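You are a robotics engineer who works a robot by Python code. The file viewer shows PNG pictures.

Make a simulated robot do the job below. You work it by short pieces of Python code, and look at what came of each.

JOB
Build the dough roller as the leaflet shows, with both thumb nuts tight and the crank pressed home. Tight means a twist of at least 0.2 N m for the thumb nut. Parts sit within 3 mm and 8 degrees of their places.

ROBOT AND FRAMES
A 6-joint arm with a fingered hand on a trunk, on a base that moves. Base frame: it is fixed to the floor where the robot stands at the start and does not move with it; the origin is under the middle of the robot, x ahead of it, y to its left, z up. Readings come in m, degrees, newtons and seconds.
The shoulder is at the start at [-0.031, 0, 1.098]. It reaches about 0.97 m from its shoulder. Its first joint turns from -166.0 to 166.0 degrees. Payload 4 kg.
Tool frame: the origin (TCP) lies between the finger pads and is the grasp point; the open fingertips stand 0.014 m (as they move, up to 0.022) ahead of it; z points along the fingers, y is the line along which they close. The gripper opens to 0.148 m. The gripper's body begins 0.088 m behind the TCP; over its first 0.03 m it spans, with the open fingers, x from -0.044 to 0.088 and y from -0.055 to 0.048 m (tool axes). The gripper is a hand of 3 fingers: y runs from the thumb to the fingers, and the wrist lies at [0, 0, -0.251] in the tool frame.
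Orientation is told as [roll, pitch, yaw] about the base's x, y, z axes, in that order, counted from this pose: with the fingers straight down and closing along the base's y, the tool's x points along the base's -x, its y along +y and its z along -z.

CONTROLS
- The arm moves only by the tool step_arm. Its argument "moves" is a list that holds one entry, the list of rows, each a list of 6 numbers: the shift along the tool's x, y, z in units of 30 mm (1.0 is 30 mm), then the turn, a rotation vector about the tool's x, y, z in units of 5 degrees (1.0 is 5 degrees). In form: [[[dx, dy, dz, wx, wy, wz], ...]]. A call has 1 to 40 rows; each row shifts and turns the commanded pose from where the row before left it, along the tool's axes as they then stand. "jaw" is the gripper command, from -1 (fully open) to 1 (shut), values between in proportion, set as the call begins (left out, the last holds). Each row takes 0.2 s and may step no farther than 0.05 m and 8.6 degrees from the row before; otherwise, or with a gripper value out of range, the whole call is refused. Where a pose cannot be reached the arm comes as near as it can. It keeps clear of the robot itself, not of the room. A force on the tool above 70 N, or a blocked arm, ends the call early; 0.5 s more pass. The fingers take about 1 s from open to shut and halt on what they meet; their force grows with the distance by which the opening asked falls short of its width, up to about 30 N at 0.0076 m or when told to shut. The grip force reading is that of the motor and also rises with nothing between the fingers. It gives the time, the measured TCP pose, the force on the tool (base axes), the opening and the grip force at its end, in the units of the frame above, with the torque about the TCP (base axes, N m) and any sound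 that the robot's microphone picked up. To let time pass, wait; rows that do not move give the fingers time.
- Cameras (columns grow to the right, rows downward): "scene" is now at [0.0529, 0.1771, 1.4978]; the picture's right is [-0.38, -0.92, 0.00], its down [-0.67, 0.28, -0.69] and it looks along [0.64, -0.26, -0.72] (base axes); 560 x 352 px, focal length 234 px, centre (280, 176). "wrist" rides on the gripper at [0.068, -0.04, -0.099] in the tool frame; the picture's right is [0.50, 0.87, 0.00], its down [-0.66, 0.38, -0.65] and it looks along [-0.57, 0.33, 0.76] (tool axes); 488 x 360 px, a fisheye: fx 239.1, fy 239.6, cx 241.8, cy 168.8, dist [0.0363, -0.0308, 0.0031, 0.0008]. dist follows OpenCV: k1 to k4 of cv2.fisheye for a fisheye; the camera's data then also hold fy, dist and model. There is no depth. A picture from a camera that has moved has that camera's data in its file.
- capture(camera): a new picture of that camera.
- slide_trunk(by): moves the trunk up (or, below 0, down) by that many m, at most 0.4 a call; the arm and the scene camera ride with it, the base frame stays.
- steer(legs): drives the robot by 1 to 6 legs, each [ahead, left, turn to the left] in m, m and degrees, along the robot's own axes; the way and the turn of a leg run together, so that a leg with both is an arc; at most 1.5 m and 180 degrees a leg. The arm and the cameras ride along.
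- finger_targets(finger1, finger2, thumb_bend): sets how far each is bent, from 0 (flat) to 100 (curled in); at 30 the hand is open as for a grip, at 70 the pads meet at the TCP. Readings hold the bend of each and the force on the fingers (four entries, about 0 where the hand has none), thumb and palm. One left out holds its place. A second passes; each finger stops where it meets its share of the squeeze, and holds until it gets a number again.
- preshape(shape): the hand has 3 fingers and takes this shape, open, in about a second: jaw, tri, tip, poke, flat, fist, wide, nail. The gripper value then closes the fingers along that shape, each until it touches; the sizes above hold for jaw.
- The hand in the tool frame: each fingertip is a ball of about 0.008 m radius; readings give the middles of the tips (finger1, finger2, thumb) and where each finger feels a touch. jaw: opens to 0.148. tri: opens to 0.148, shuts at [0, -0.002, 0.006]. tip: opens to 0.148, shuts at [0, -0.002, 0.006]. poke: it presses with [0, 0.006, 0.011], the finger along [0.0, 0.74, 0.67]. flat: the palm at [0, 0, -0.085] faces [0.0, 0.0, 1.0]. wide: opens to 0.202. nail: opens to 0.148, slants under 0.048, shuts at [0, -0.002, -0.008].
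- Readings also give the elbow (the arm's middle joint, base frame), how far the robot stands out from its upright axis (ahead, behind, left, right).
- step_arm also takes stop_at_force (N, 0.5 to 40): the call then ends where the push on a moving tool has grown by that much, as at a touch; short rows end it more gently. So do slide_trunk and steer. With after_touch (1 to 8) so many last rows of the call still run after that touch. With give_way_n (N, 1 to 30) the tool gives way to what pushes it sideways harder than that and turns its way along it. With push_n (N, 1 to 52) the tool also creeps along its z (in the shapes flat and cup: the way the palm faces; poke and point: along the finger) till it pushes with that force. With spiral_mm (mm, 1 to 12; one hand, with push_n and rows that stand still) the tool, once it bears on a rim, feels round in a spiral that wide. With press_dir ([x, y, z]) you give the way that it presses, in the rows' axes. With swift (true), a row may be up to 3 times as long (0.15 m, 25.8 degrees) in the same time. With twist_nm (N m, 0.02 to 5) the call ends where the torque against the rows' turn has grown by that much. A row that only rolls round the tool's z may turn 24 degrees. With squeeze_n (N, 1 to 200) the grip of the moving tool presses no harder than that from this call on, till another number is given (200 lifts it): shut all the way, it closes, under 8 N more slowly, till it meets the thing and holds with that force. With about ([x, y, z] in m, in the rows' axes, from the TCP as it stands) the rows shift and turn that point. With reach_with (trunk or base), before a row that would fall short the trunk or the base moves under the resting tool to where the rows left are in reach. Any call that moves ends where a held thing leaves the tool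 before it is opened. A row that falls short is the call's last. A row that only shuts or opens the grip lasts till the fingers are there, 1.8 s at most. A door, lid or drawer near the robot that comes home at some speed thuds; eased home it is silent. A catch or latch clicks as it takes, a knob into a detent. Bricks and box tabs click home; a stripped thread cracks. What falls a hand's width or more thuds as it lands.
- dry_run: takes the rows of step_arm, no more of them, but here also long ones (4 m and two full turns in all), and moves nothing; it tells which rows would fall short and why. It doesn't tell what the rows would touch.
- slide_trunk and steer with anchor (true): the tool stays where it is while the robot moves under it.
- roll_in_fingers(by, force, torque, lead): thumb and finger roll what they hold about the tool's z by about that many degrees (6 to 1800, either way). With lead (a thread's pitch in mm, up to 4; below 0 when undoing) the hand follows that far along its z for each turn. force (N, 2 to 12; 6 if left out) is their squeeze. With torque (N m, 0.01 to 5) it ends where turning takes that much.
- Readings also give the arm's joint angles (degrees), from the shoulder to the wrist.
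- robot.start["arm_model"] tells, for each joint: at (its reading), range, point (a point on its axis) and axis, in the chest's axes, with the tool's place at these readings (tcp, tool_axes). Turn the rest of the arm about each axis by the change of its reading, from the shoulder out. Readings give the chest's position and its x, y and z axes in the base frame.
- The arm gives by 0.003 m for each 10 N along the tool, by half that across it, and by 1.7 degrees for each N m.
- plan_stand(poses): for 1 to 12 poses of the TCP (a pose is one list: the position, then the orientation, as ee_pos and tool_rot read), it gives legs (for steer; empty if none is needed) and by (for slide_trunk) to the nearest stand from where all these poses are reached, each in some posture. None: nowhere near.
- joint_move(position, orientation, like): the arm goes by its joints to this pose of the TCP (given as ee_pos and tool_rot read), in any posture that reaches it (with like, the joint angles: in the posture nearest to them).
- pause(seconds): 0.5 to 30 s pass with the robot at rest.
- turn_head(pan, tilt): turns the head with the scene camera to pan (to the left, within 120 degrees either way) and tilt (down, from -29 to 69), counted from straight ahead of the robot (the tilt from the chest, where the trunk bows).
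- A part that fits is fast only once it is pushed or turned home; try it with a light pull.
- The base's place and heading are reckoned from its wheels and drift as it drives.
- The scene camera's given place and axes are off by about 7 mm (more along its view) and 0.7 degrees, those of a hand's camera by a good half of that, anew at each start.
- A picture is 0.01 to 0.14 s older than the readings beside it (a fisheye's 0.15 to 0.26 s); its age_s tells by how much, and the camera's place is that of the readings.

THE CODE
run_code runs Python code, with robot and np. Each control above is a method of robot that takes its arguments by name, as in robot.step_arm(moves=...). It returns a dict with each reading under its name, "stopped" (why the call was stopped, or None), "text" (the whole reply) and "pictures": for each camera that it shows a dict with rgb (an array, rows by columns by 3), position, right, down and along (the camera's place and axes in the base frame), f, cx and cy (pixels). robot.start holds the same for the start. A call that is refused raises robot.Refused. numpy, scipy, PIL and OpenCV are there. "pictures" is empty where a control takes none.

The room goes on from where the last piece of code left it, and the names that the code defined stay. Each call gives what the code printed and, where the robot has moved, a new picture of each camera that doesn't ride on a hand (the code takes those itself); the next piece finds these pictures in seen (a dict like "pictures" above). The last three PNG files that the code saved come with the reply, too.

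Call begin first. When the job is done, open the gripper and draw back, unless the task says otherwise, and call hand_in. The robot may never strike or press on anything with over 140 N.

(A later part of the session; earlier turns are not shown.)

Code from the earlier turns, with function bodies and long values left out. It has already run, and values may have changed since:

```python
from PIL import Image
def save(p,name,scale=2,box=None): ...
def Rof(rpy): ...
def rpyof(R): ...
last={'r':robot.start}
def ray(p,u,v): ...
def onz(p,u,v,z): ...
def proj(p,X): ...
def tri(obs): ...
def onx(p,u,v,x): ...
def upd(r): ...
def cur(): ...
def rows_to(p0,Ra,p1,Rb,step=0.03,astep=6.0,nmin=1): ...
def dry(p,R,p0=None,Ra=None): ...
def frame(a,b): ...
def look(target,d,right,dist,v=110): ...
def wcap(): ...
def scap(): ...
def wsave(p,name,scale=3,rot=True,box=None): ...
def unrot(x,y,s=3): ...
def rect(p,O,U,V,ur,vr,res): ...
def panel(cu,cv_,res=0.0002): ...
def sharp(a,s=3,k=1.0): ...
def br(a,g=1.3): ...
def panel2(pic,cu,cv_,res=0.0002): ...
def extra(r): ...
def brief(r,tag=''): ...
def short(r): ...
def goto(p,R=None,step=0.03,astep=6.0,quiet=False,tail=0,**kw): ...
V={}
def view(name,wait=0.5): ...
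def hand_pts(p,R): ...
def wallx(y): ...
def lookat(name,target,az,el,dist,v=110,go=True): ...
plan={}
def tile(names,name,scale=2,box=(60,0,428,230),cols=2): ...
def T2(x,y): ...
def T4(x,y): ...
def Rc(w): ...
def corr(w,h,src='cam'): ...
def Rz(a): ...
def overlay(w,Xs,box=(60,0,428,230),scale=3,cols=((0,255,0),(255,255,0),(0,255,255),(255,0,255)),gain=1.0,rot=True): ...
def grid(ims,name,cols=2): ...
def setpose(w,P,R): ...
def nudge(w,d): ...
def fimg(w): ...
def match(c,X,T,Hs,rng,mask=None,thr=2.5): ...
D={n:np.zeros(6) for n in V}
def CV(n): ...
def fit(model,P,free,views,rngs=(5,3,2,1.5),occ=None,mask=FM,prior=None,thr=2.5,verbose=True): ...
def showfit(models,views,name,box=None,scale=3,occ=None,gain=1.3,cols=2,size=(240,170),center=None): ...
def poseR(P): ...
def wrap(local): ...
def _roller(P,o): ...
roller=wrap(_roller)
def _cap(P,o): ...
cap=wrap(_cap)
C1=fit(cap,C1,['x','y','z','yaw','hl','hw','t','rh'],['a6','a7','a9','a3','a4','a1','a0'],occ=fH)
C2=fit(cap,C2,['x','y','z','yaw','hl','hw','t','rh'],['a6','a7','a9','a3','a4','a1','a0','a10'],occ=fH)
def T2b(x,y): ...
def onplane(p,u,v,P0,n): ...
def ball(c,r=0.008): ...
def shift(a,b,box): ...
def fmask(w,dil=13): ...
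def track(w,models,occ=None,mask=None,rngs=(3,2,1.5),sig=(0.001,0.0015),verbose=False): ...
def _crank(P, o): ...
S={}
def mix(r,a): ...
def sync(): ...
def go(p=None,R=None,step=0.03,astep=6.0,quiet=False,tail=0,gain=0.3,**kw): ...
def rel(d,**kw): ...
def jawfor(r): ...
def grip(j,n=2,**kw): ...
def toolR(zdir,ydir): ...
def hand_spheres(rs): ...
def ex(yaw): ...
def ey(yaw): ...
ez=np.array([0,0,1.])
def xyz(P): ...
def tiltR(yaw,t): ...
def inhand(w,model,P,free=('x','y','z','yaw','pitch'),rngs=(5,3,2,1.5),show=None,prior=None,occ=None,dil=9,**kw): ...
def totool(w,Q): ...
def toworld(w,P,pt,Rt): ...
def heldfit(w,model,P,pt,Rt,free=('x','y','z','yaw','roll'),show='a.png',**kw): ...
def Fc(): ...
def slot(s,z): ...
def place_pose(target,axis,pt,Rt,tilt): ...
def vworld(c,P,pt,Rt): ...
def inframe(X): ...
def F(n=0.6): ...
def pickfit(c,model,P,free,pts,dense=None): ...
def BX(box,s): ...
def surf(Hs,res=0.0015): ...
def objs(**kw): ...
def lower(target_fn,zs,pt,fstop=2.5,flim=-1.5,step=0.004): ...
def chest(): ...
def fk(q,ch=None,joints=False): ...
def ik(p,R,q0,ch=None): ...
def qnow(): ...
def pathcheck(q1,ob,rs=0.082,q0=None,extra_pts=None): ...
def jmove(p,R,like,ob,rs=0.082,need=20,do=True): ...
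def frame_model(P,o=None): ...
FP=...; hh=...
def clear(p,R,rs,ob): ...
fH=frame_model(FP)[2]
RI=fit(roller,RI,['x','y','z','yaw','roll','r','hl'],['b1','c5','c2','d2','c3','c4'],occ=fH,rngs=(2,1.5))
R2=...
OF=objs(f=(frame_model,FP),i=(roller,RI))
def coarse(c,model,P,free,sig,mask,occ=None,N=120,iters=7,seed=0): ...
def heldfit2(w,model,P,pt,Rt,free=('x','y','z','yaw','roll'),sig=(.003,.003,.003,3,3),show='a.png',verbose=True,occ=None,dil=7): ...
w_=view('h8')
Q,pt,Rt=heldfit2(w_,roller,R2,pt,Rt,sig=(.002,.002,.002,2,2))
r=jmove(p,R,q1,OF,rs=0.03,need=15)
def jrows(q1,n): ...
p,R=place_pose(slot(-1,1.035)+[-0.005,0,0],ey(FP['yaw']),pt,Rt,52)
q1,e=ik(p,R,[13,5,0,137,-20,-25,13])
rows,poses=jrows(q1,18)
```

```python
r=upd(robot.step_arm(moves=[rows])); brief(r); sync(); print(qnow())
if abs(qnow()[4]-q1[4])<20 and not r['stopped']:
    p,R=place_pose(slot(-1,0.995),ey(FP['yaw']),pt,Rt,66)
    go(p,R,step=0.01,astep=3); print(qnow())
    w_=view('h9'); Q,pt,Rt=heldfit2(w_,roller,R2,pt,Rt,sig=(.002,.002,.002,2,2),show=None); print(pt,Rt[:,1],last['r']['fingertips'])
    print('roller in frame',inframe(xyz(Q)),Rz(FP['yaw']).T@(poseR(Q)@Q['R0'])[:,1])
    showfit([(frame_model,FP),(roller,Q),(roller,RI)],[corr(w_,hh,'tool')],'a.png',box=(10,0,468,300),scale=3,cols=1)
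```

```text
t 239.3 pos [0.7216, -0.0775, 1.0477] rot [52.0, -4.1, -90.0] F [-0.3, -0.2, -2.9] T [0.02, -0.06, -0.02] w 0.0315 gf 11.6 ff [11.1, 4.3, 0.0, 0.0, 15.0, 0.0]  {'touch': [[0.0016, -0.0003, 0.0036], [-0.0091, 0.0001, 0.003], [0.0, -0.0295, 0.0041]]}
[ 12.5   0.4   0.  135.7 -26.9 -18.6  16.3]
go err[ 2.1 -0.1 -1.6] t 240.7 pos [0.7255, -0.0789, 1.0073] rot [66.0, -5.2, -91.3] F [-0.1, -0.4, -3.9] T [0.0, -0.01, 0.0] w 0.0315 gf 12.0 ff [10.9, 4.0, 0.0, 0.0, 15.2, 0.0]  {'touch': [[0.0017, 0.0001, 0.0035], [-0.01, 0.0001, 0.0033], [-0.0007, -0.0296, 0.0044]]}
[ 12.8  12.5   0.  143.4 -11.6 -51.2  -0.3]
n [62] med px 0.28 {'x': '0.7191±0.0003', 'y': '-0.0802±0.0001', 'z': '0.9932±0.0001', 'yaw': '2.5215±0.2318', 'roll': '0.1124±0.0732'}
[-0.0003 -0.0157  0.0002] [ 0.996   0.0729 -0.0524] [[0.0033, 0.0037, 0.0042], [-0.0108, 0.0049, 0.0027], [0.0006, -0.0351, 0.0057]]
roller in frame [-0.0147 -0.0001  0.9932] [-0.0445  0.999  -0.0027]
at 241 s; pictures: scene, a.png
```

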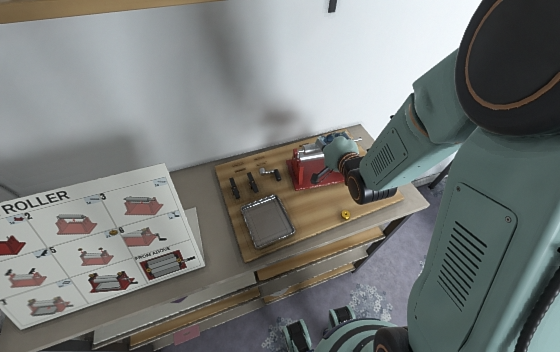

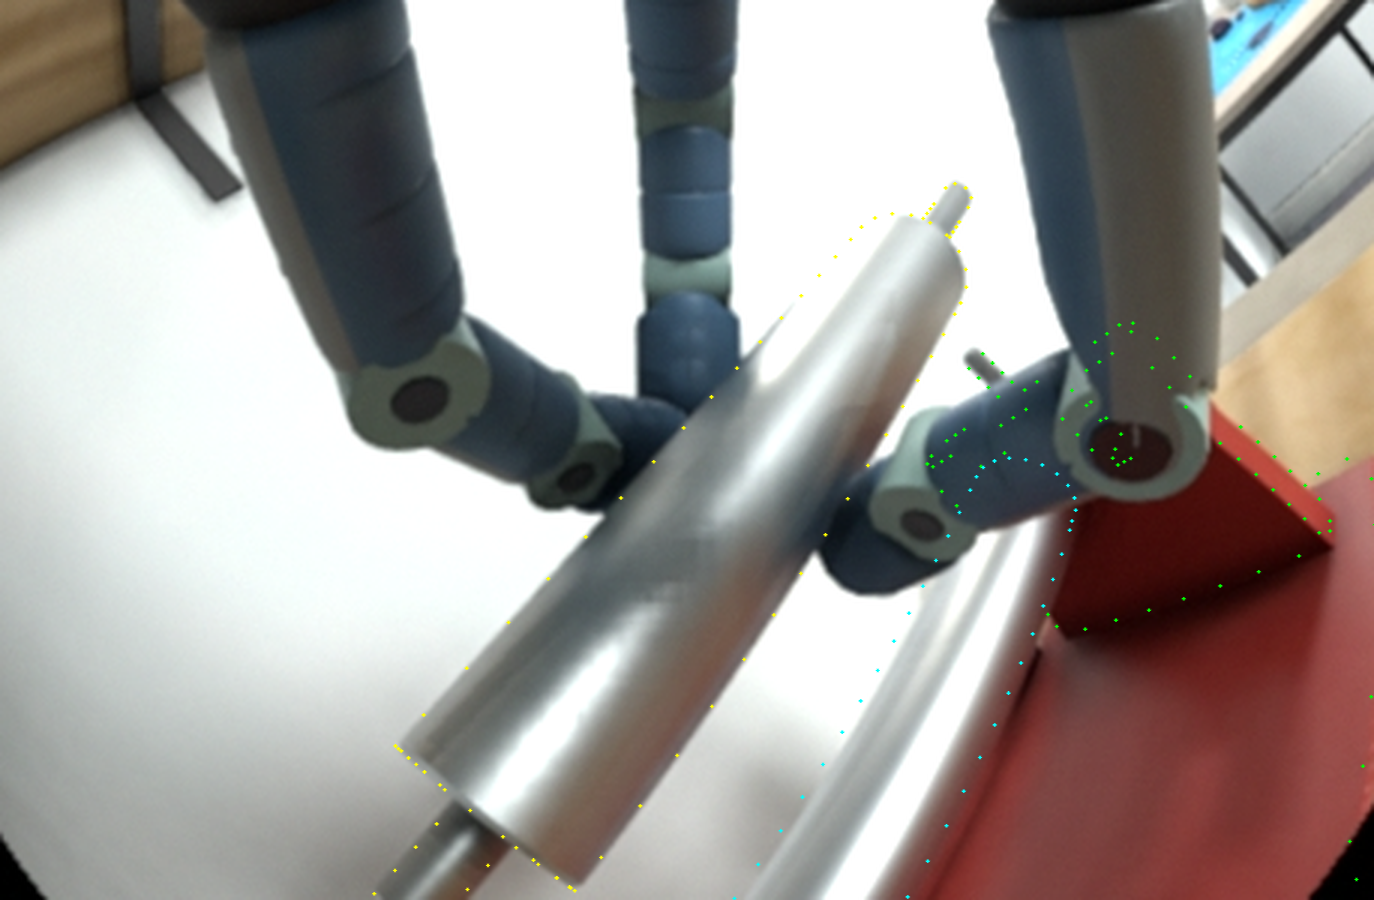

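```python
OFF=np.zeros(3)
def measure_roller(name,P,others,show=True):
    global pt,Rt
    w=view(name); Q,pt,Rt=heldfit2(w,roller,P,pt,Rt,sig=(.001,.001,.001,1,1),show=None,verbose=False)
    c=track(w,others,occ=roller(Q)[2],verbose=True,sig=(0.0015,0.0015),rngs=(4,3,2,1.5))
    Qv=vworld(c,P,pt,Rt); A=Rz(FP['yaw']).T
    print(pt,Rt[:,1],'\n read',inframe(xyz(Q)),A@(poseR(Q)@Q['R0'])[:,1],'\n vis ',inframe(xyz(Qv)),A@Qv['R0'][:,1])
    if show: showfit([(roller,Qv)]+others,[c],'a.png',box=(10,0,468,300),scale=3,cols=1,gain=1.0)
    return c,Qv
p,R=place_pose(slot(-1,0.972),ey(FP['yaw']),pt,Rt,66)
go(p,R,step=0.008,astep=1,stop_at_force=3,quiet=True)
c,Qv=measure_roller('h10',R2,[(frame_model,FP),(roller,RI)])
robot.pause(seconds=2)
c,Qv=measure_roller('h11',R2,[(frame_model,FP),(roller,RI)])
```

```text
go err[ 0.9 -0.1 -0.8] t 242.5 pos [0.725, -0.079, 0.9856] rot [66.0, -5.2, -93.9] F [0.2, 0.9, -3.1] T [0.02, 0.03, 0.01] w 0.0315 gf 12.5 ff [10.3, 4.4, 0.0, 0.0, 15.1, 0.0]  {'touch': [[0.0016, -0.0008, 0.0042], [-0.01, -0.0005, 0.0032], [0.0001, -0.0306, 0.0033]]}
track n 64 med 0.31 vis-read mm [-0.0506 -0.6427  0.5166] deg [-0.0207  0.4328 -0.0186]
[-0.0003 -0.0157  0.0001] [ 0.9961  0.0729 -0.0497] 
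 read [-0.0154 -0.0002  0.9714] [ 0.0034  1.     -0.0038] 
 vis  [-0.0153 -0.0009  0.9719] [-0.0012  1.     -0.0078]
track n 65 med 0.30 vis-read mm [-0.0938 -0.6333  0.5484] deg [-0.0146  0.4545 -0.0163]
[-0.0002 -0.0157  0.0002] [ 0.9961  0.073  -0.0494] 
 read [-0.0153 -0.0002  0.9714] [ 0.0037  1.     -0.0039] 
 vis  [-0.0153 -0.0009  0.9719] [-0.0013  1.     -0.008 ]
at 246 s; pictures: scene, a.png
```

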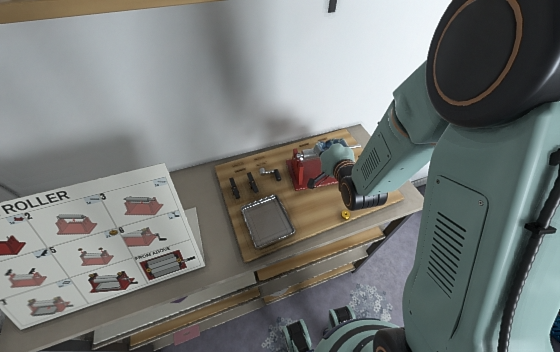

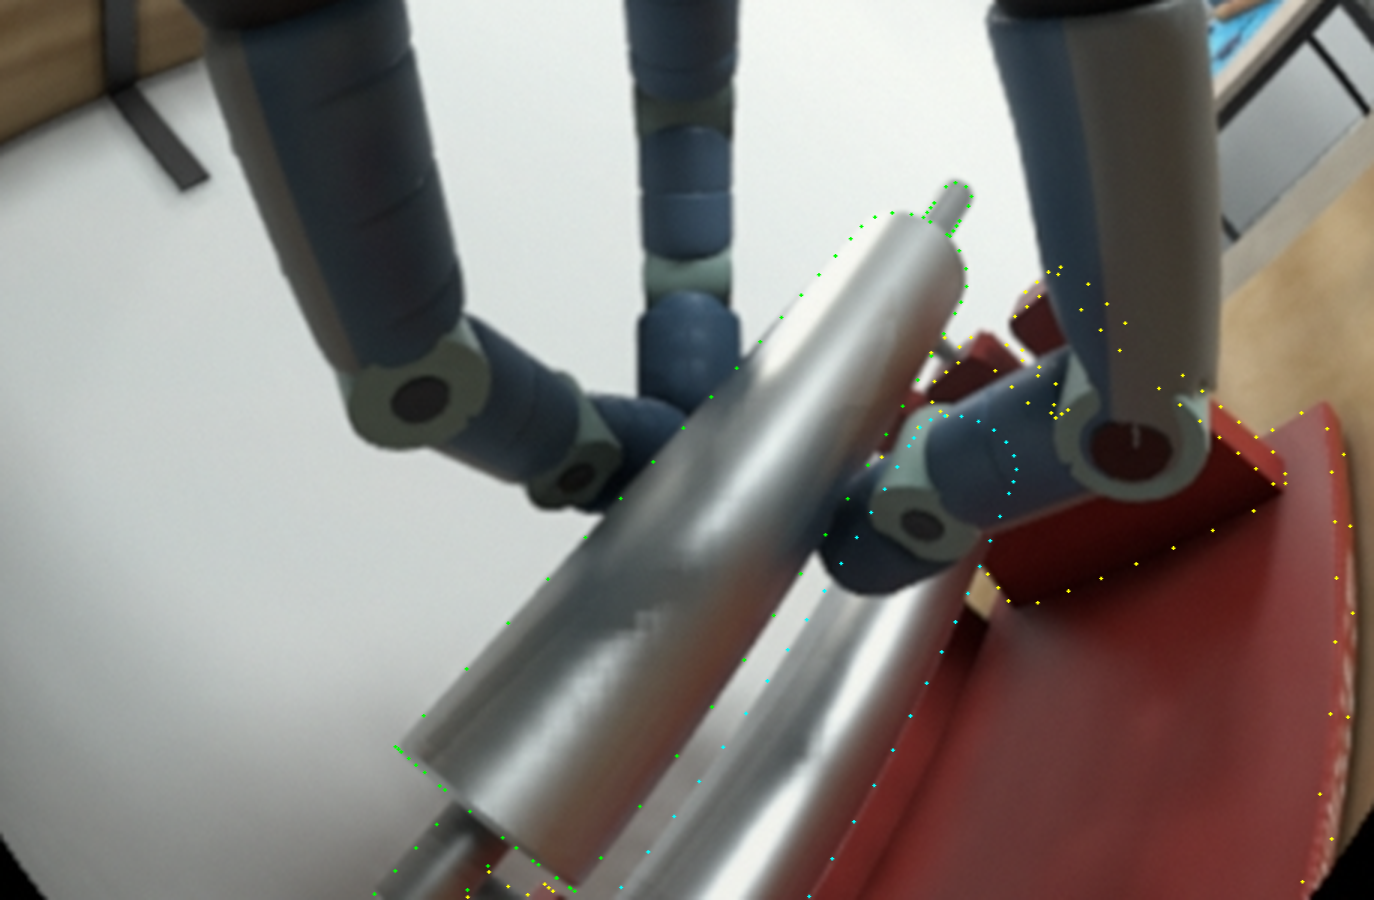

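```python
R2.update(r=0.015,hl=0.070,ll=0.0177,lr=0.0452)
c,Qv=measure_roller('h12',R2,[(frame_model,FP),(roller,RI)],show=False)
ok=lower(lambda z:place_pose(slot(-1,z)+0.0006*ey(FP['yaw']),ey(FP['yaw']),pt,Rt,66),(0.961,0.953,0.948,0.942),pt,fstop=2.5)
c,Qv=measure_roller('h13',R2,[(frame_model,FP),(roller,RI)])
```

```text
track n 64 med 0.29 vis-read mm [-0.0848 -0.6465  0.5804] deg [-0.0081  0.4263 -0.0124]
[ 0.0004 -0.0155  0.0007] [ 0.9964  0.0764 -0.038 ] 
 read [-0.0148  0.0004  0.9713] [ 0.0155  0.9999 -0.0054] 
 vis  [-0.0148 -0.0003  0.9718] [ 0.0108  0.9999 -0.0091]
go err[-0.8  0.2  1.5] t 247.1 pos [0.7229, -0.0786, 0.9769] rot [66.1, -5.1, -93.5] F [0.2, 0.2, -3.6] T [0.01, -0.02, 0.0] w 0.032 gf 11.7 ff [10.2, 5.0, 0.1, 0.1, 15.4, 0.1]  {'touch': [[0.0023, -0.0006, 0.004], [-0.0083, 0.0, 0.0034], [-0.0003, -0.0302, 0.0039]]}
0.961 [-0.0168  0.0008  0.9625] [-0.18  0.2  -3.08] [ 0.03 -0.06 -0.06] 0.032
go err[ 1.2 -1.7  0.8] t 248.7 pos [0.7249, -0.0805, 0.9682] rot [66.1, -5.1, -92.9] F [-0.1, 2.1, -2.8] T [-0.01, -0.05, 0.0] w 0.032 gf 11.9 ff [10.1, 5.1, 0.1, 0.0, 15.4, 0.1]  {'touch': [[0.0016, -0.0001, 0.0046], [-0.0092, 0.0001, 0.0019], [0.0001, -0.0296, 0.0038]]}
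0.953 [-0.0148 -0.0011  0.9538] [-0.05  0.75 -2.67] [ 0.01 -0.02  0.01] 0.032
go err[ 0.2 -0.8 -1.1] t 250.0 pos [0.7239, -0.0796, 0.9613] rot [66.1, -5.1, -92.9] F [0.7, -0.1, -3.0] T [0.02, -0.03, 0.0] w 0.032 gf 12.1 ff [10.1, 5.1, 0.0, 0.0, 15.5, 0.0]  {'touch': [[0.0012, -0.0005, 0.0042], [-0.0086, 0.0007, 0.0017], [-0.0005, -0.0298, 0.0035]]}
0.948 [-0.0157 -0.0002  0.9471] [ 0.21  0.04 -3.06] [ 0.   -0.04  0.01] 0.032
go err[-0.6  0.2 -0.1] t 251.5 pos [0.7231, -0.0786, 0.9563] rot [66.1, -5.1, -92.9] F [0.6, 0.5, -2.7] T [0.0, 0.0, 0.01] w 0.032 gf 12.2 ff [10.2, 5.0, 0.1, 0.0, 15.4, 0.0]  {'touch': [[0.0018, 0.0002, 0.0037], [-0.0092, -0.0009, 0.0015], [-0.0002, -0.0298, 0.0045]]}
0.942 [-0.016  -0.0007  0.9423] [ 0.36  0.21 -2.85] [ 0.03 -0.05  0.03] 0.032
track n 84 med 0.37 vis-read mm [ 0.8868  0.7988 -0.4132] deg [ 0.0042  0.0318 -0.3928]
[ 0.0004 -0.0158  0.0003] [ 0.9972  0.0705 -0.0263] 
 read [-0.0165 -0.0007  0.9422] [ 0.0062  0.9999 -0.0138] 
 vis  [-0.0157  0.0001  0.9418] [ 0.0061  0.9998 -0.0198]
at 253 s; pictures: scene, a.png
```

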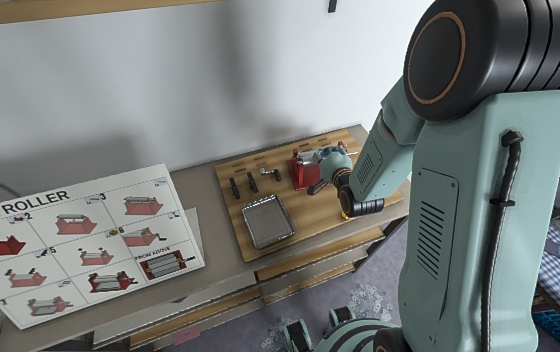

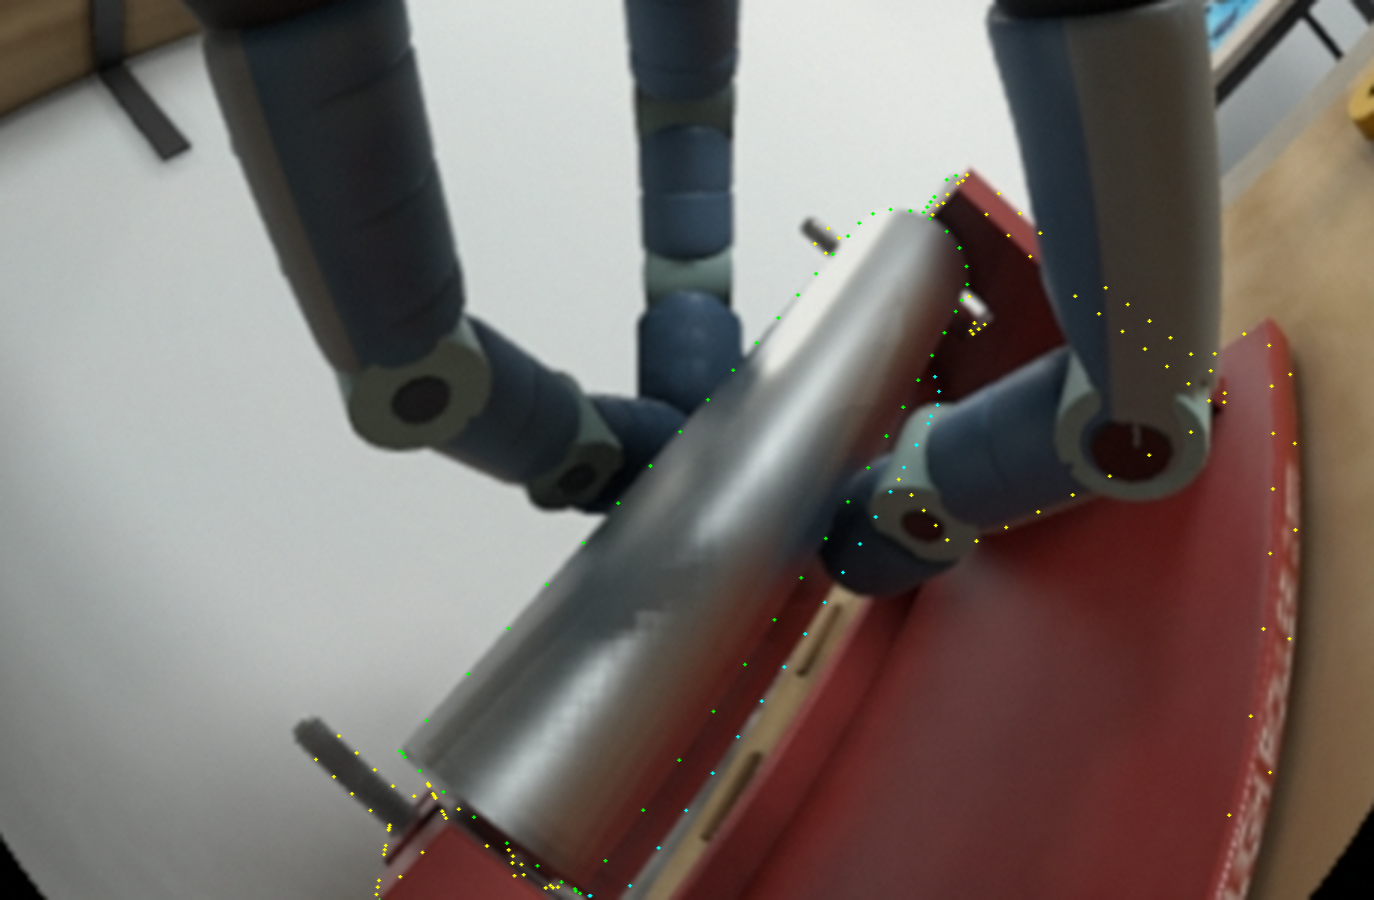

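```python
p_,R_=S['p'].copy(),S['R'].copy()
ok=lower(lambda z:(p_+[0,0,z-0.942],R_),(0.935,0.930,0.927,0.925,0.923,0.921),pt,fstop=2.0,flim=-1.0,step=0.003)
c,Qv=measure_roller('h14',R2,[(frame_model,FP),(roller,RI)]); print(last['r'].get('touch'),last['r']['finger forces'])
```

```text
go err[-0.7 -0.5 -1.6] t 253.7 pos [0.7228, -0.0793, 0.9478] rot [66.1, -5.1, -92.9] F [0.2, 0.0, -3.3] T [0.02, 0.0, 0.0] w 0.032 gf 11.9 ff [10.2, 5.0, 0.0, 0.0, 15.4, 0.0]  {'touch': [[0.0019, 0.0003, 0.0041], [-0.0097, 0.0001, 0.0028], [0.0007, -0.0299, 0.0044]]}
0.935 [-0.0172  0.0001  0.9333] [-0.07 -0.1  -3.1 ] [ 0.02 -0.01  0.01] 0.032
go err[-0.7  0.2  0.5] t 255.1 pos [0.7228, -0.0786, 0.9449] rot [66.1, -5.1, -93.0] F [-0.3, -0.5, -3.7] T [0.0, -0.02, 0.01] w 0.032 gf 11.8 ff [10.2, 4.9, 0.0, 0.0, 15.4, 0.0]  {'touch': [[0.0019, -0.0006, 0.0041], [-0.0095, -0.0005, 0.0025], [-0.0005, -0.0297, 0.0042]]}
0.93 [-0.0173  0.0008  0.9305] [ 0.17  0.14 -2.87] [-0.01 -0.01  0.03] 0.032
go err[0.7 0.2 0.6] t 256.5 pos [0.7242, -0.0786, 0.942] rot [66.1, -5.1, -92.9] F [-0.1, -0.5, -2.9] T [-0.01, -0.04, 0.01] w 0.032 gf 12.5 ff [10.2, 4.9, 0.0, 0.1, 15.4, 0.0]  {'touch': [[0.0018, -0.0003, 0.0039], [-0.0092, 0.0005, 0.0032], [0.0002, -0.03, 0.0039]]}
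0.927 [-0.016   0.0008  0.9276] [ 0.08  0.08 -2.23] [ 0.02 -0.02  0.04] 0.032
go err[-0.8  0.7  0.3] t 257.7 pos [0.7227, -0.0781, 0.9397] rot [66.1, -5.1, -92.9] F [1.8, -0.8, -2.4] T [0.04, -0.04, 0.0] w 0.0319 gf 12.2 ff [10.7, 4.9, 0.0, 0.0, 15.2, 0.0]  {'touch': [[0.0015, -0.0003, 0.0047], [-0.0091, -0.0004, 0.003], [-0.0003, -0.0299, 0.0039]]}
0.925 [-0.0174  0.0014  0.9251] [ 0.52 -0.22 -2.49] [ 0.03 -0.04 -0.01] 0.0319
go err[-0.3  0.7  1.8] t 259.3 pos [0.7232, -0.0781, 0.9392] rot [66.1, -5.1, -92.9] F [-0.8, 0.3, -1.7] T [0.02, 0.0, -0.02] w 0.032 gf 11.8 ff [10.6, 4.7, 0.0, 0.1, 15.5, 0.0] STOP:stopped in row 1: the force on the tool changed by as much as was asked; the commanded pose now lies on the row's line, as far along as the tool got {'touch': [[0.0018, -0.0005, 0.0047], [-0.0078, -0.0001, 0.0032], [0.0001, -0.0302, 0.0041]], 'stopped in row 1': "the force on the tool changed by as much as was asked; the commanded pose now lies on the row's line, as far along as the tool got"}
0.923 [-0.0169  0.0013  0.9248] [-0.08 -0.56 -2.81] [ 0.04 -0.01  0.02] 0.032
track n 71 med 0.22 vis-read mm [ 1.1444 -1.2887  0.338 ] deg [-0.0728  0.0221 -0.2235]
[ 0.0002 -0.0156  0.    ] [ 0.9962  0.0798 -0.0356] 
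 read [-0.017   0.0011  0.925 ] [ 0.0015  1.     -0.0015] 
 vis  [-0.0158 -0.0002  0.9254] [ 0.0025  1.     -0.0054]
[[0.0028, 0.0003, 0.0037], [-0.0093, -0.0006, 0.003], [0.0003, -0.0297, 0.0041]] [10.5, 4.7, 0.0, 0.0, 15.6, 0.0]
at 260 s; pictures: scene, a.png
```

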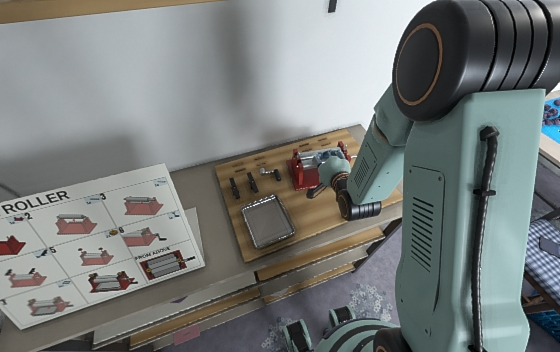

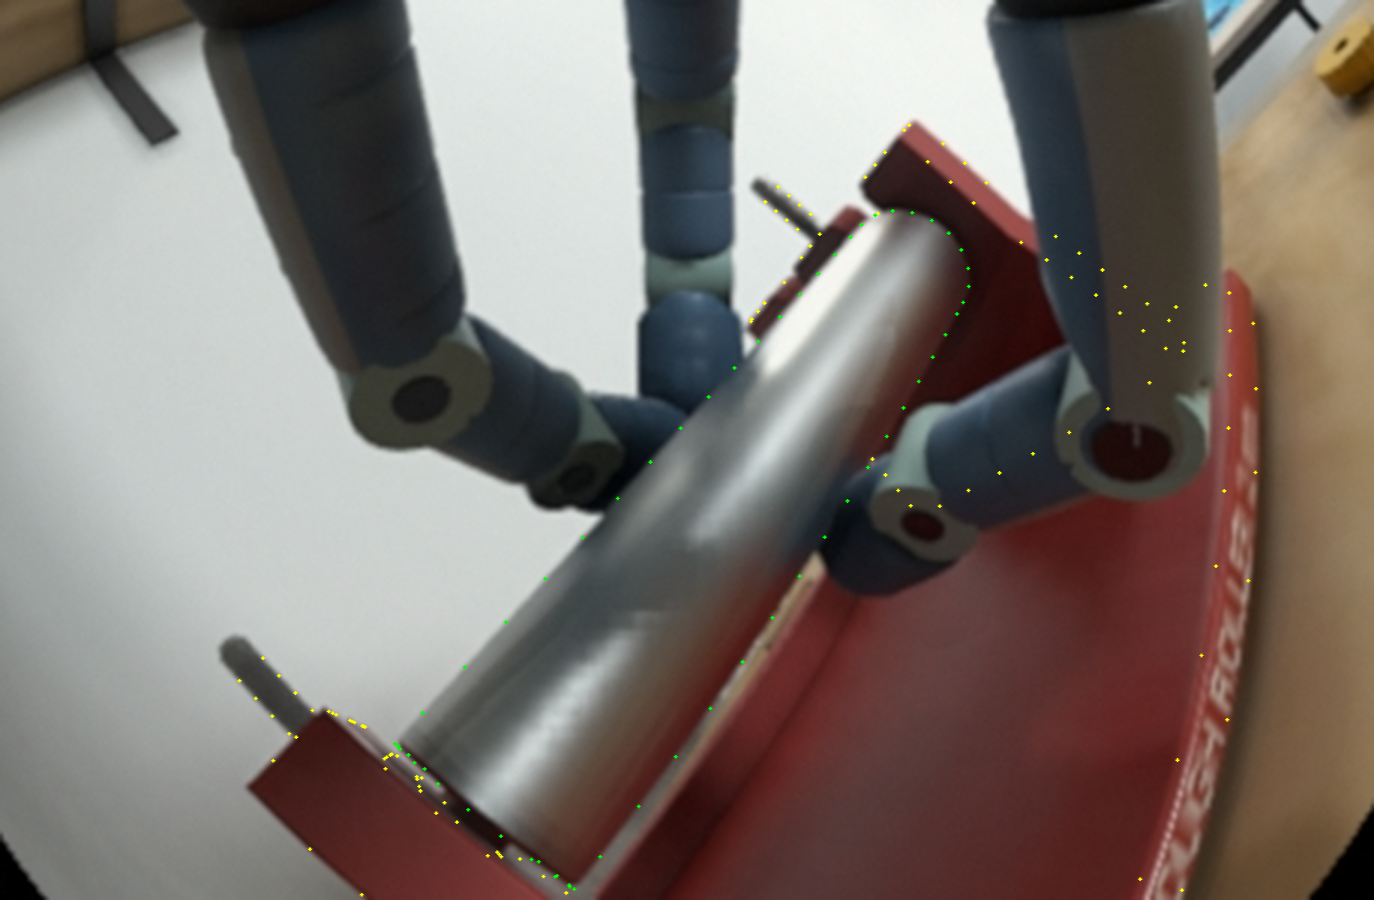

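```python
r=grip(jawfor(0.044),n=6)
sync(); print(clear(S['p'],S['R'],0.044,OF))
r=rel(S['R']@[0,-0.002,-0.03],step=0.008,stop_at_force=3)
print(qnow())
p,R=S['p']+[0,0,0.04],tiltR(FP['yaw'],52)
print(ik(p,R,qnow()))
go(p,R,step=0.015,astep=4)
w_=view('b2'); wsave(w_,'w.png',2)
```

```text
grip t 262.7 pos [0.7232, -0.0781, 0.9393] rot [66.1, -5.1, -92.9] F [0.5, -0.3, -0.3] T [-0.02, -0.01, -0.01] w 0.0723 gf 0.0 ff [0.0, 0.0, 0.0, 0.0, 0.0, 0.1]  {'mean force': [0.15, 0.06, -0.45]}
   tips [[0.0375, 0.0216, 0.0051], [-0.0377, 0.0222, 0.0057], [-0.0007, -0.0438, 0.0059]]
{'f': (18.1, 44), 'i': (6.7, 14), 'board': 31.6, 'wall': 167.3}
go err[ 6.2 -1.7 -3.4] t 264.0 pos [0.7012, -0.0775, 0.9462] rot [66.1, -4.7, -93.0] F [-0.9, -0.2, 0.6] T [0.02, -0.01, 0.0] w 0.0719 gf 0.1 ff [0.1, 0.0, 0.0, 0.0, 0.0, 0.0]  {'out of reach, approached as far as the arm can': 'row 4 (row 4: joint 3 at its end (1 is at the shoulder); short by 0.007 m and 0.0 degrees)'}
[ 12.   24.    0.  146.7  -7.7 -65.9  -3. ]
(array([ 13.1,   7.7,   0. , 141.5, -18.2, -31. ,  11. ]), 0.0)
go err[-2.1 -0.3 -1.7] t 265.3 pos [0.6991, -0.0778, 0.9845] rot [51.9, -0.2, -92.8] F [-0.3, 0.0, 1.2] T [-0.02, 0.05, 0.03] w 0.0718 gf 0.1 ff [0.1, 0.0, 0.1, 0.0, 0.0, 0.0]
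at 266 s; pictures: scene, w.png
```

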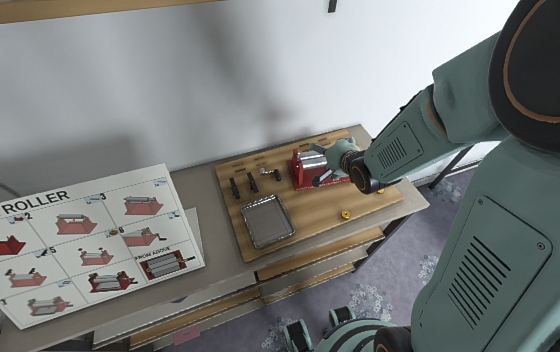

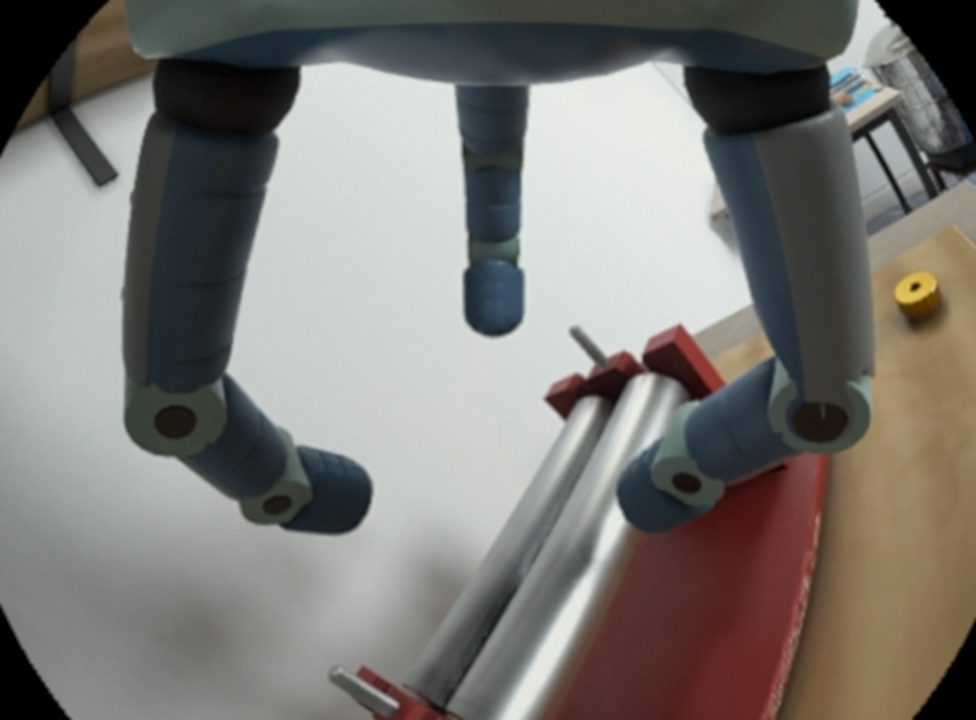

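```python
RD=dict(R2,x=slot(-1,0)[0],y=slot(-1,0)[1],z=0.925,yaw=FP['yaw'],roll=0.)
OF=objs(f=(frame_model,FP),i=(roller,RI),d=(roller,RD))
go(S['p']+[-0.02,0,0.04],tiltR(FP['yaw'],48),quiet=True)
r=jmove([0.64,-0.05,1.025],Rof([0,0,-60]),[10,5,0,115,0,50,-40],OF,rs=0.044,need=15)
go(*plan['a1'],jaw=-1.0,quiet=True); view('b3')
c=track(V['b3'],[(frame_model,FP),(roller,RI)],occ=roller(RD)[2],verbose=True)
RD=fit(roller,RD,['x','y','z'],[c],mask=fmask(c),occ=fH+roller(RI)[2],rngs=(2,1.5)); print(inframe(xyz(RD)))
showfit([(frame_model,FP),(roller,RI),(roller,RD)],[c],'a.png',box=(90,0,400,220),scale=4,cols=1,gain=1.1)
plan['e1']=lookat('e1',[0.727,0.17,0.87],70,42,0.21,v=90); print(clear(*plan['e1'],0.082,OF))
plan['e2']=lookat('e2',[0.727,0.17,0.87],-60,45,0.20,v=90); print(clear(*plan['e2'],0.082,OF))
plan['e3']=lookat('e3',[0.73,0.16,0.87],0,65,0.17,v=80); print(clear(*plan['e3'],0.082,OF))
```

```text
jmove [  7.    6.7   0.  110.6   1.3  53.9 -37.7] 0.0 {'f': 48.7, 'i': 69.6, 'd': 54.7, 'board': 118.7, 'wall': 201.6, 'shelf': 25}
jm t 268.7 pos [0.6394, -0.0503, 1.0246] rot [0.2, 0.0, -60.0] F [-0.2, 0.1, 0.2] T [0.02, 0.0, -0.01] w 0.0718 gf 0.0 ff [0.1, 0.1, 0.1, 0.0, 0.0, 0.0]  
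   q [7.1, 6.7, 0.0, 110.6, 1.4, 53.8, -37.9]
track n 192 med 0.25 vis-read mm [ 0.3106  0.8632 -0.4623] deg [-0.0027 -0.0476  0.2003]
n [60] med px 0.13 {'x': '0.7173±0.0002', 'y': '-0.0807±0.0001', 'z': '0.9250±0.0003'}
[-0.0165 -0.0008  0.925 ]
e1 [0.7133 0.1291 0.9571] [ 14. -22.  37.] tipz [0.934 0.987 0.933] wall 0.15 wrist [0.68 0.03 1.18] every row is in reach
{'f': (50.6, 49), 'i': (56.4, 41), 'd': (64.1, 39), 'board': 69.1, 'wall': 129.9}
e2 [0.7103 0.1967 0.9521] [ 12. -20. -92.] tipz [0.931 0.978 0.93 ] wall 0.146 wrist [0.66 0.28 1.18] every row is in reach
{'f': (119.9, 29), 'i': (123.1, 29), 'd': (123.5, 29), 'board': 66.0, 'wall': 129.7}
e3 [0.7451 0.1589 0.9343] [  3.  -5. -30.] tipz [0.925 0.936 0.924] wall 0.084 wrist [0.72 0.16 1.18] every row is in reach
{'f': (72.3, 44), 'i': (83.5, 44), 'd': (70.4, 44), 'board': 60.0, 'wall': 64.0}
at 271 s; pictures: scene, a.png
```

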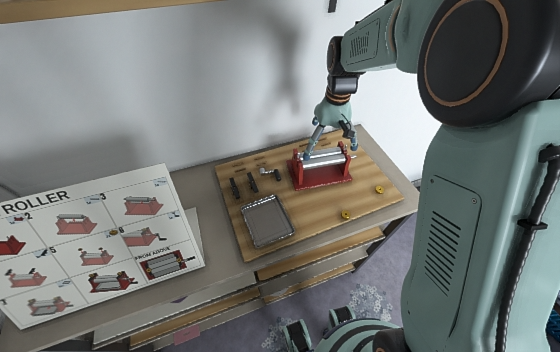

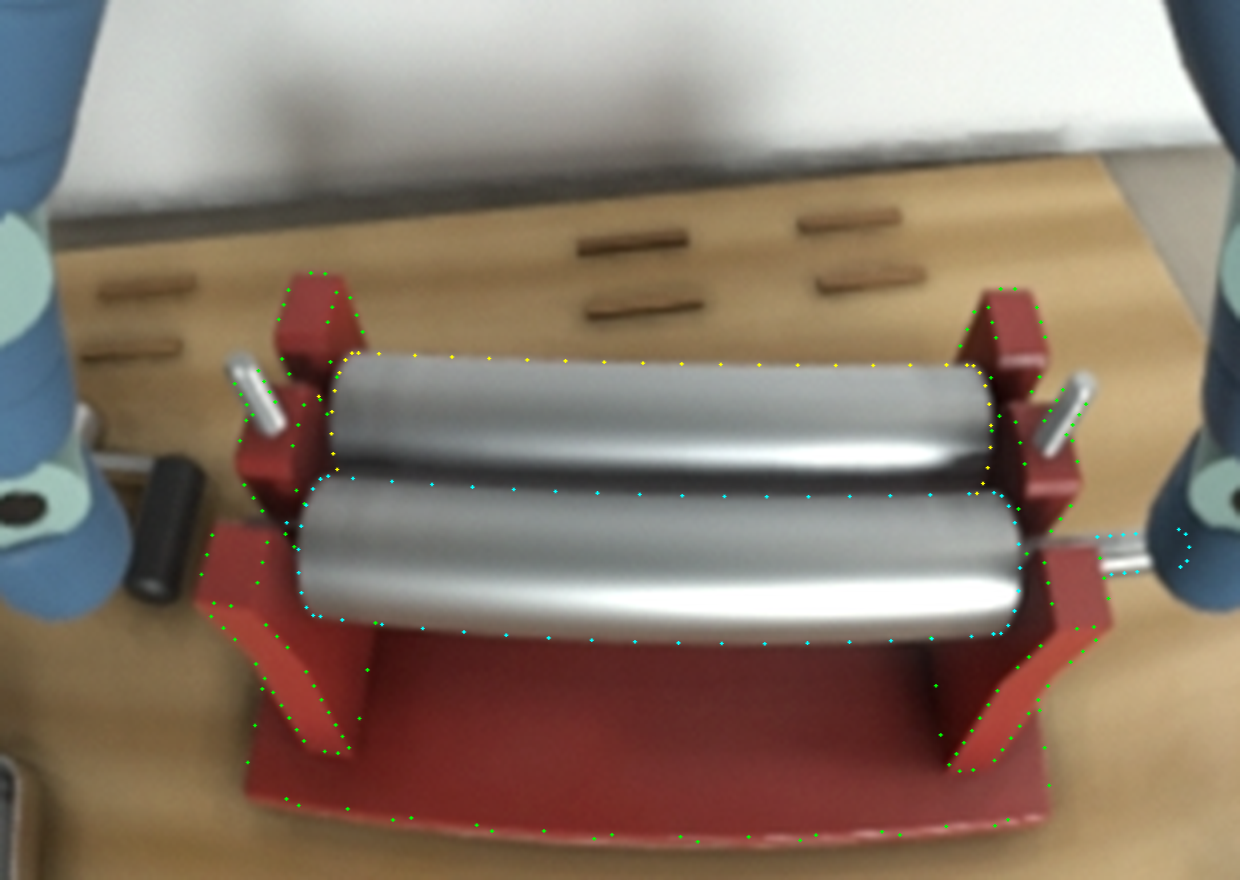

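```python
go([0.72,0.15,1.01],plan['e3'][1],quiet=True)
go(*plan['e3'],quiet=True); view('e3')
go(plan['e1'][0]+[0,0.01,0.01],plan['e1'][1],quiet=True); view('e1')
for n in ('e1','e3'): D[n]=np.zeros(6); fimg(V[n])
C1=fit(cap,C1,['x','y','z','yaw','hl','hw','t'],['a6','a7','a9','a3','c3','c2','e1','e3'],occ=fH,rngs=(3,2,1.5))
C2=fit(cap,C2,['x','y','z','yaw','hl','hw','t'],['a6','a7','a9','a3','c3','c2','e1','e3'],occ=fH,rngs=(3,2,1.5))
Image.fromarray(overlay(V['e1'],[],(110,0,380,200),5,gain=1.7)).save('a.png')
Image.fromarray(overlay(V['e3'],[],(70,0,400,220),4,gain=1.7)).save('b.png')
```

```text
n [40, 60, 56, 34, 41, 0, 58, 37] med px 0.37 {'x': '0.7235±0.0001', 'y': '0.2083±0.0001', 'z': '0.8822±0.0002', 'yaw': '6.7578±0.1749', 'hl': '0.0398±0.0001', 'hw': '0.0069±0.0001', 't': '0.0095±0.0002'}
n [47, 54, 48, 59, 44, 23, 59, 18] med px 0.34 {'x': '0.7305±0.0001', 'y': '0.1486±0.0001', 'z': '0.8827±0.0001', 'yaw': '6.5811±0.1305', 'hl': '0.0397±0.0001', 'hw': '0.0068±0.0001', 't': '0.0097±0.0002'}
at 278 s; pictures: scene, a.png, b.png
```

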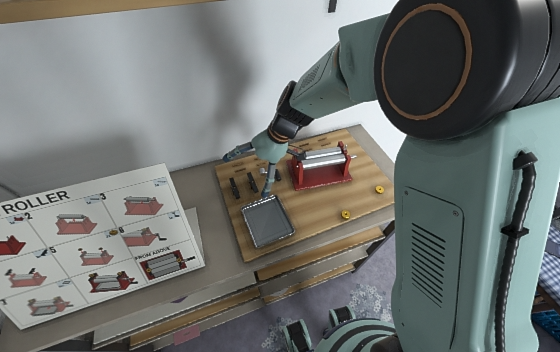

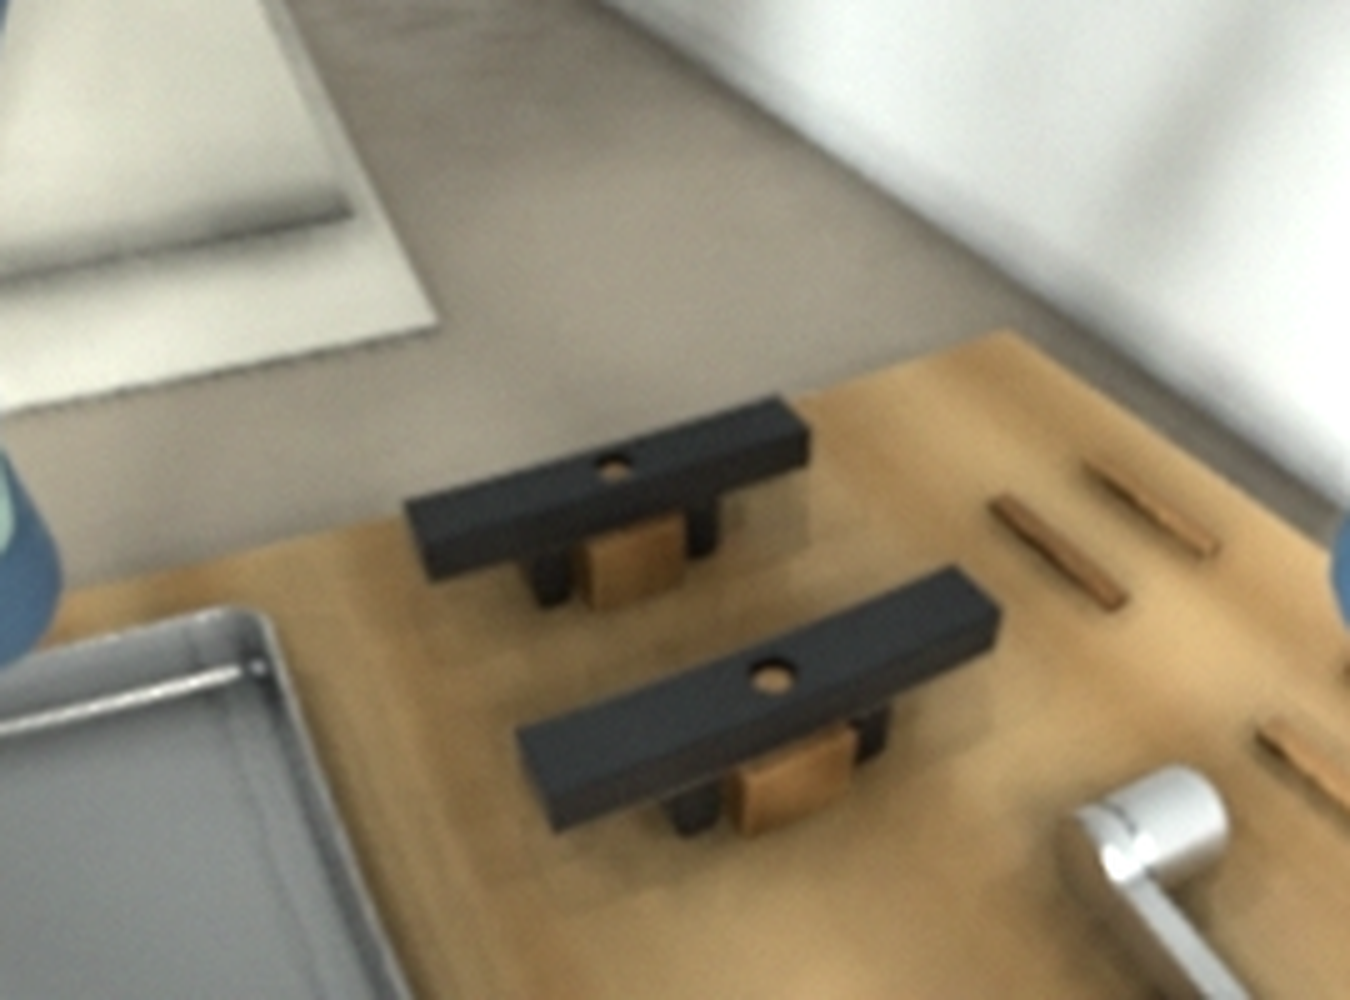

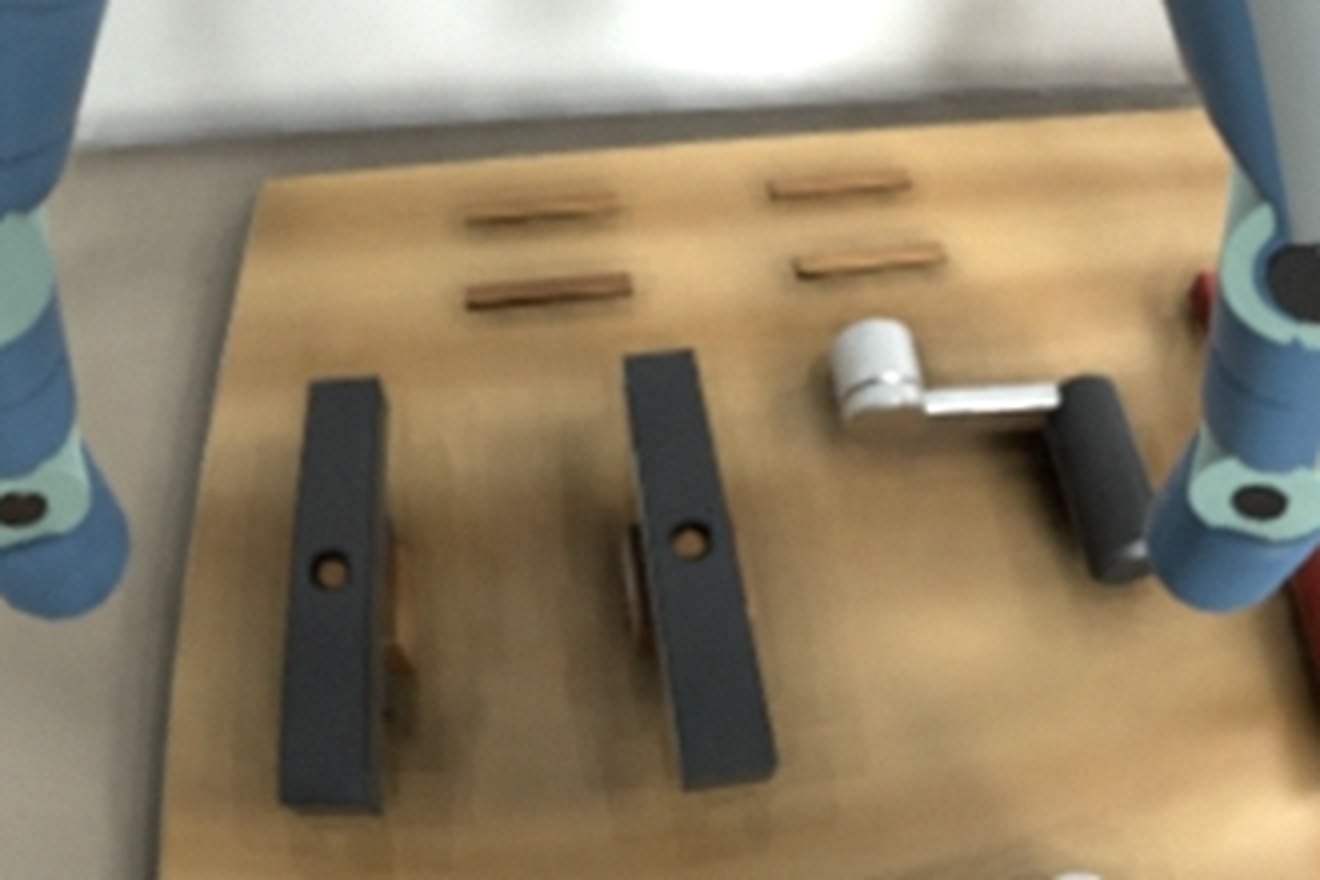

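```python
def downR(yaw): return toolR(-ez,ey(yaw))
for P_ in (C1,C2): P_.update(roll=0.,pitch=0.,hl=0.0398,hw=0.0069,t=0.0097,rh=0.0038)
def capapproach(C,name):
    Rg=downR(C['yaw']); pg=xyz(C)+Rg@[0,0.0085,0]+[0,0,0.0058]
    go(pg+[0,0,0.06],Rg,jaw=jawfor(0.030),quiet=True)
    go(pg+[0,0,0.02],Rg,step=0.01,quiet=True)
    w=view(name); Q=inhand(w,cap,C,('x','y','yaw'),rngs=(4,3,2,1.5),show='a.png'); print(xyz(Q)-xyz(C))
    return Q
Q=capapproach(C2,'k1')
```

```text
n [53] med px 0.30 {'x': '0.7303±0.0001', 'y': '0.1493±0.0001', 'yaw': '6.9717±0.2201'}
[-0.0002  0.0007  0.    ]
at 282 s; pictures: scene, a.png
```

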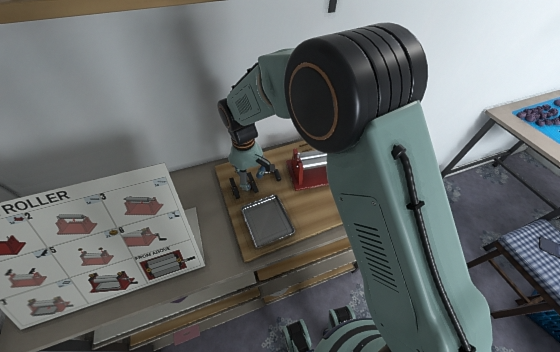

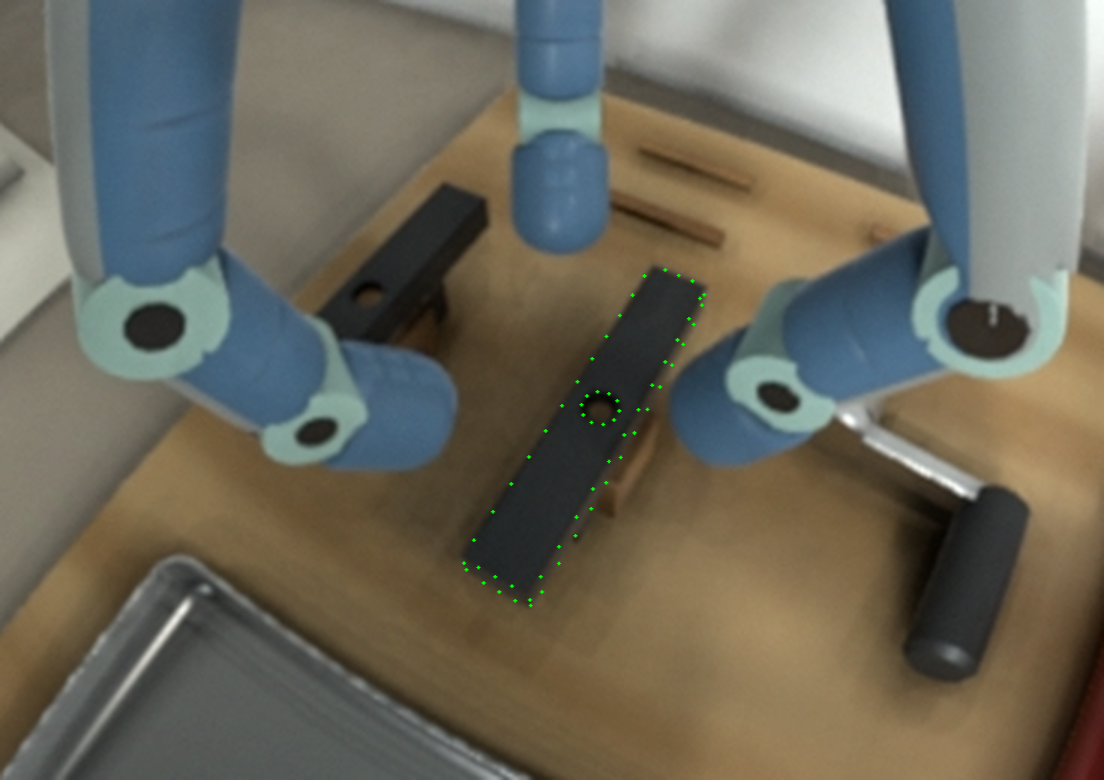

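```python
def settle(p,R,tol=0.0007,n=4,**kw):
    """go there and trim by the readings"""
    r=go(p,R,quiet=True,gain=0.4,**kw)
    for i in range(n):
        e=np.array(r['ee_pos'])-p
        if r['stopped'] or np.abs(e).max()<=tol: break
        r=go(p,R,quiet=True,gain=0.4)
    print('settle err',((np.array(r['ee_pos'])-p)*1000).round(1),r['tool_rot'],r['force']); return r
_extra=extra
def extra(r): return {k:v for k,v in _extra(r).items() if k not in('touch','mean force')}
def capgrab(Q,name):
    Rg=downR(Q['yaw']); pg=xyz(Q)+Rg@[0,0.0085,0]+[0,0,0.0056]
    settle(pg,Rg,step=0.005,stop_at_force=3)
    r=grip(1.0,n=8,squeeze_n=10); r=upd(robot.pause(seconds=1)); print(r['mean force'],r.get('touch'),r['finger forces'],r['fingertips'])
    w=view(name); return inhand(w,cap,Q,('x','y','z','yaw','pitch','roll'),rngs=(4,3,2,1.5),show='a.png',prior=dict(z=0.001,pitch=1,roll=1)),w
Q2,w_=capgrab(Q,'k2'); print(totool(w_,Q2))
```

```text
settle err [ 0.4 -0.4 -0.3] [0.0, 0.0, 7.0] [-0.9, 0.1, -0.3]
grip t 286.4 pos [0.7298, 0.1574, 0.8881] rot [0.0, 0.0, 7.0] F [0.5, 1.0, 0.3] T [-0.01, -0.01, 0.01] w 0.0138 gf 9.7 ff [0.1, 0.0, 0.0, 0.0, 9.0, 0.0]  
   tips [[0.0066, 0.0036, 0.006], [-0.0042, 0.0032, 0.0055], [0.0, -0.0223, 0.0061]]
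[0.3, 0.34, 0.04] [None, None, [0.0001, -0.0164, 0.0057]] [0.1, 0.0, 0.0, 0.0, 8.9, 0.0] [[0.0066, 0.0036, 0.006], [-0.0042, 0.0032, 0.0055], [0.0, -0.0223, 0.0061]]
n [31] med px 0.27 {'x': '0.7305±0.0003', 'y': '0.1478±0.0003', 'z': '0.8836±0.0009', 'yaw': '7.6949±0.2820', 'pitch': '0.4492±0.7478', 'roll': '10.4124±1.1477'}
(array([ 0.0005, -0.0096,  0.0045]), array([[-0.9999,  0.0105, -0.0099],
       [ 0.0121,  0.9835, -0.1806],
       [ 0.0078, -0.1807, -0.9835]]))
at 288 s; pictures: scene, a.png
```

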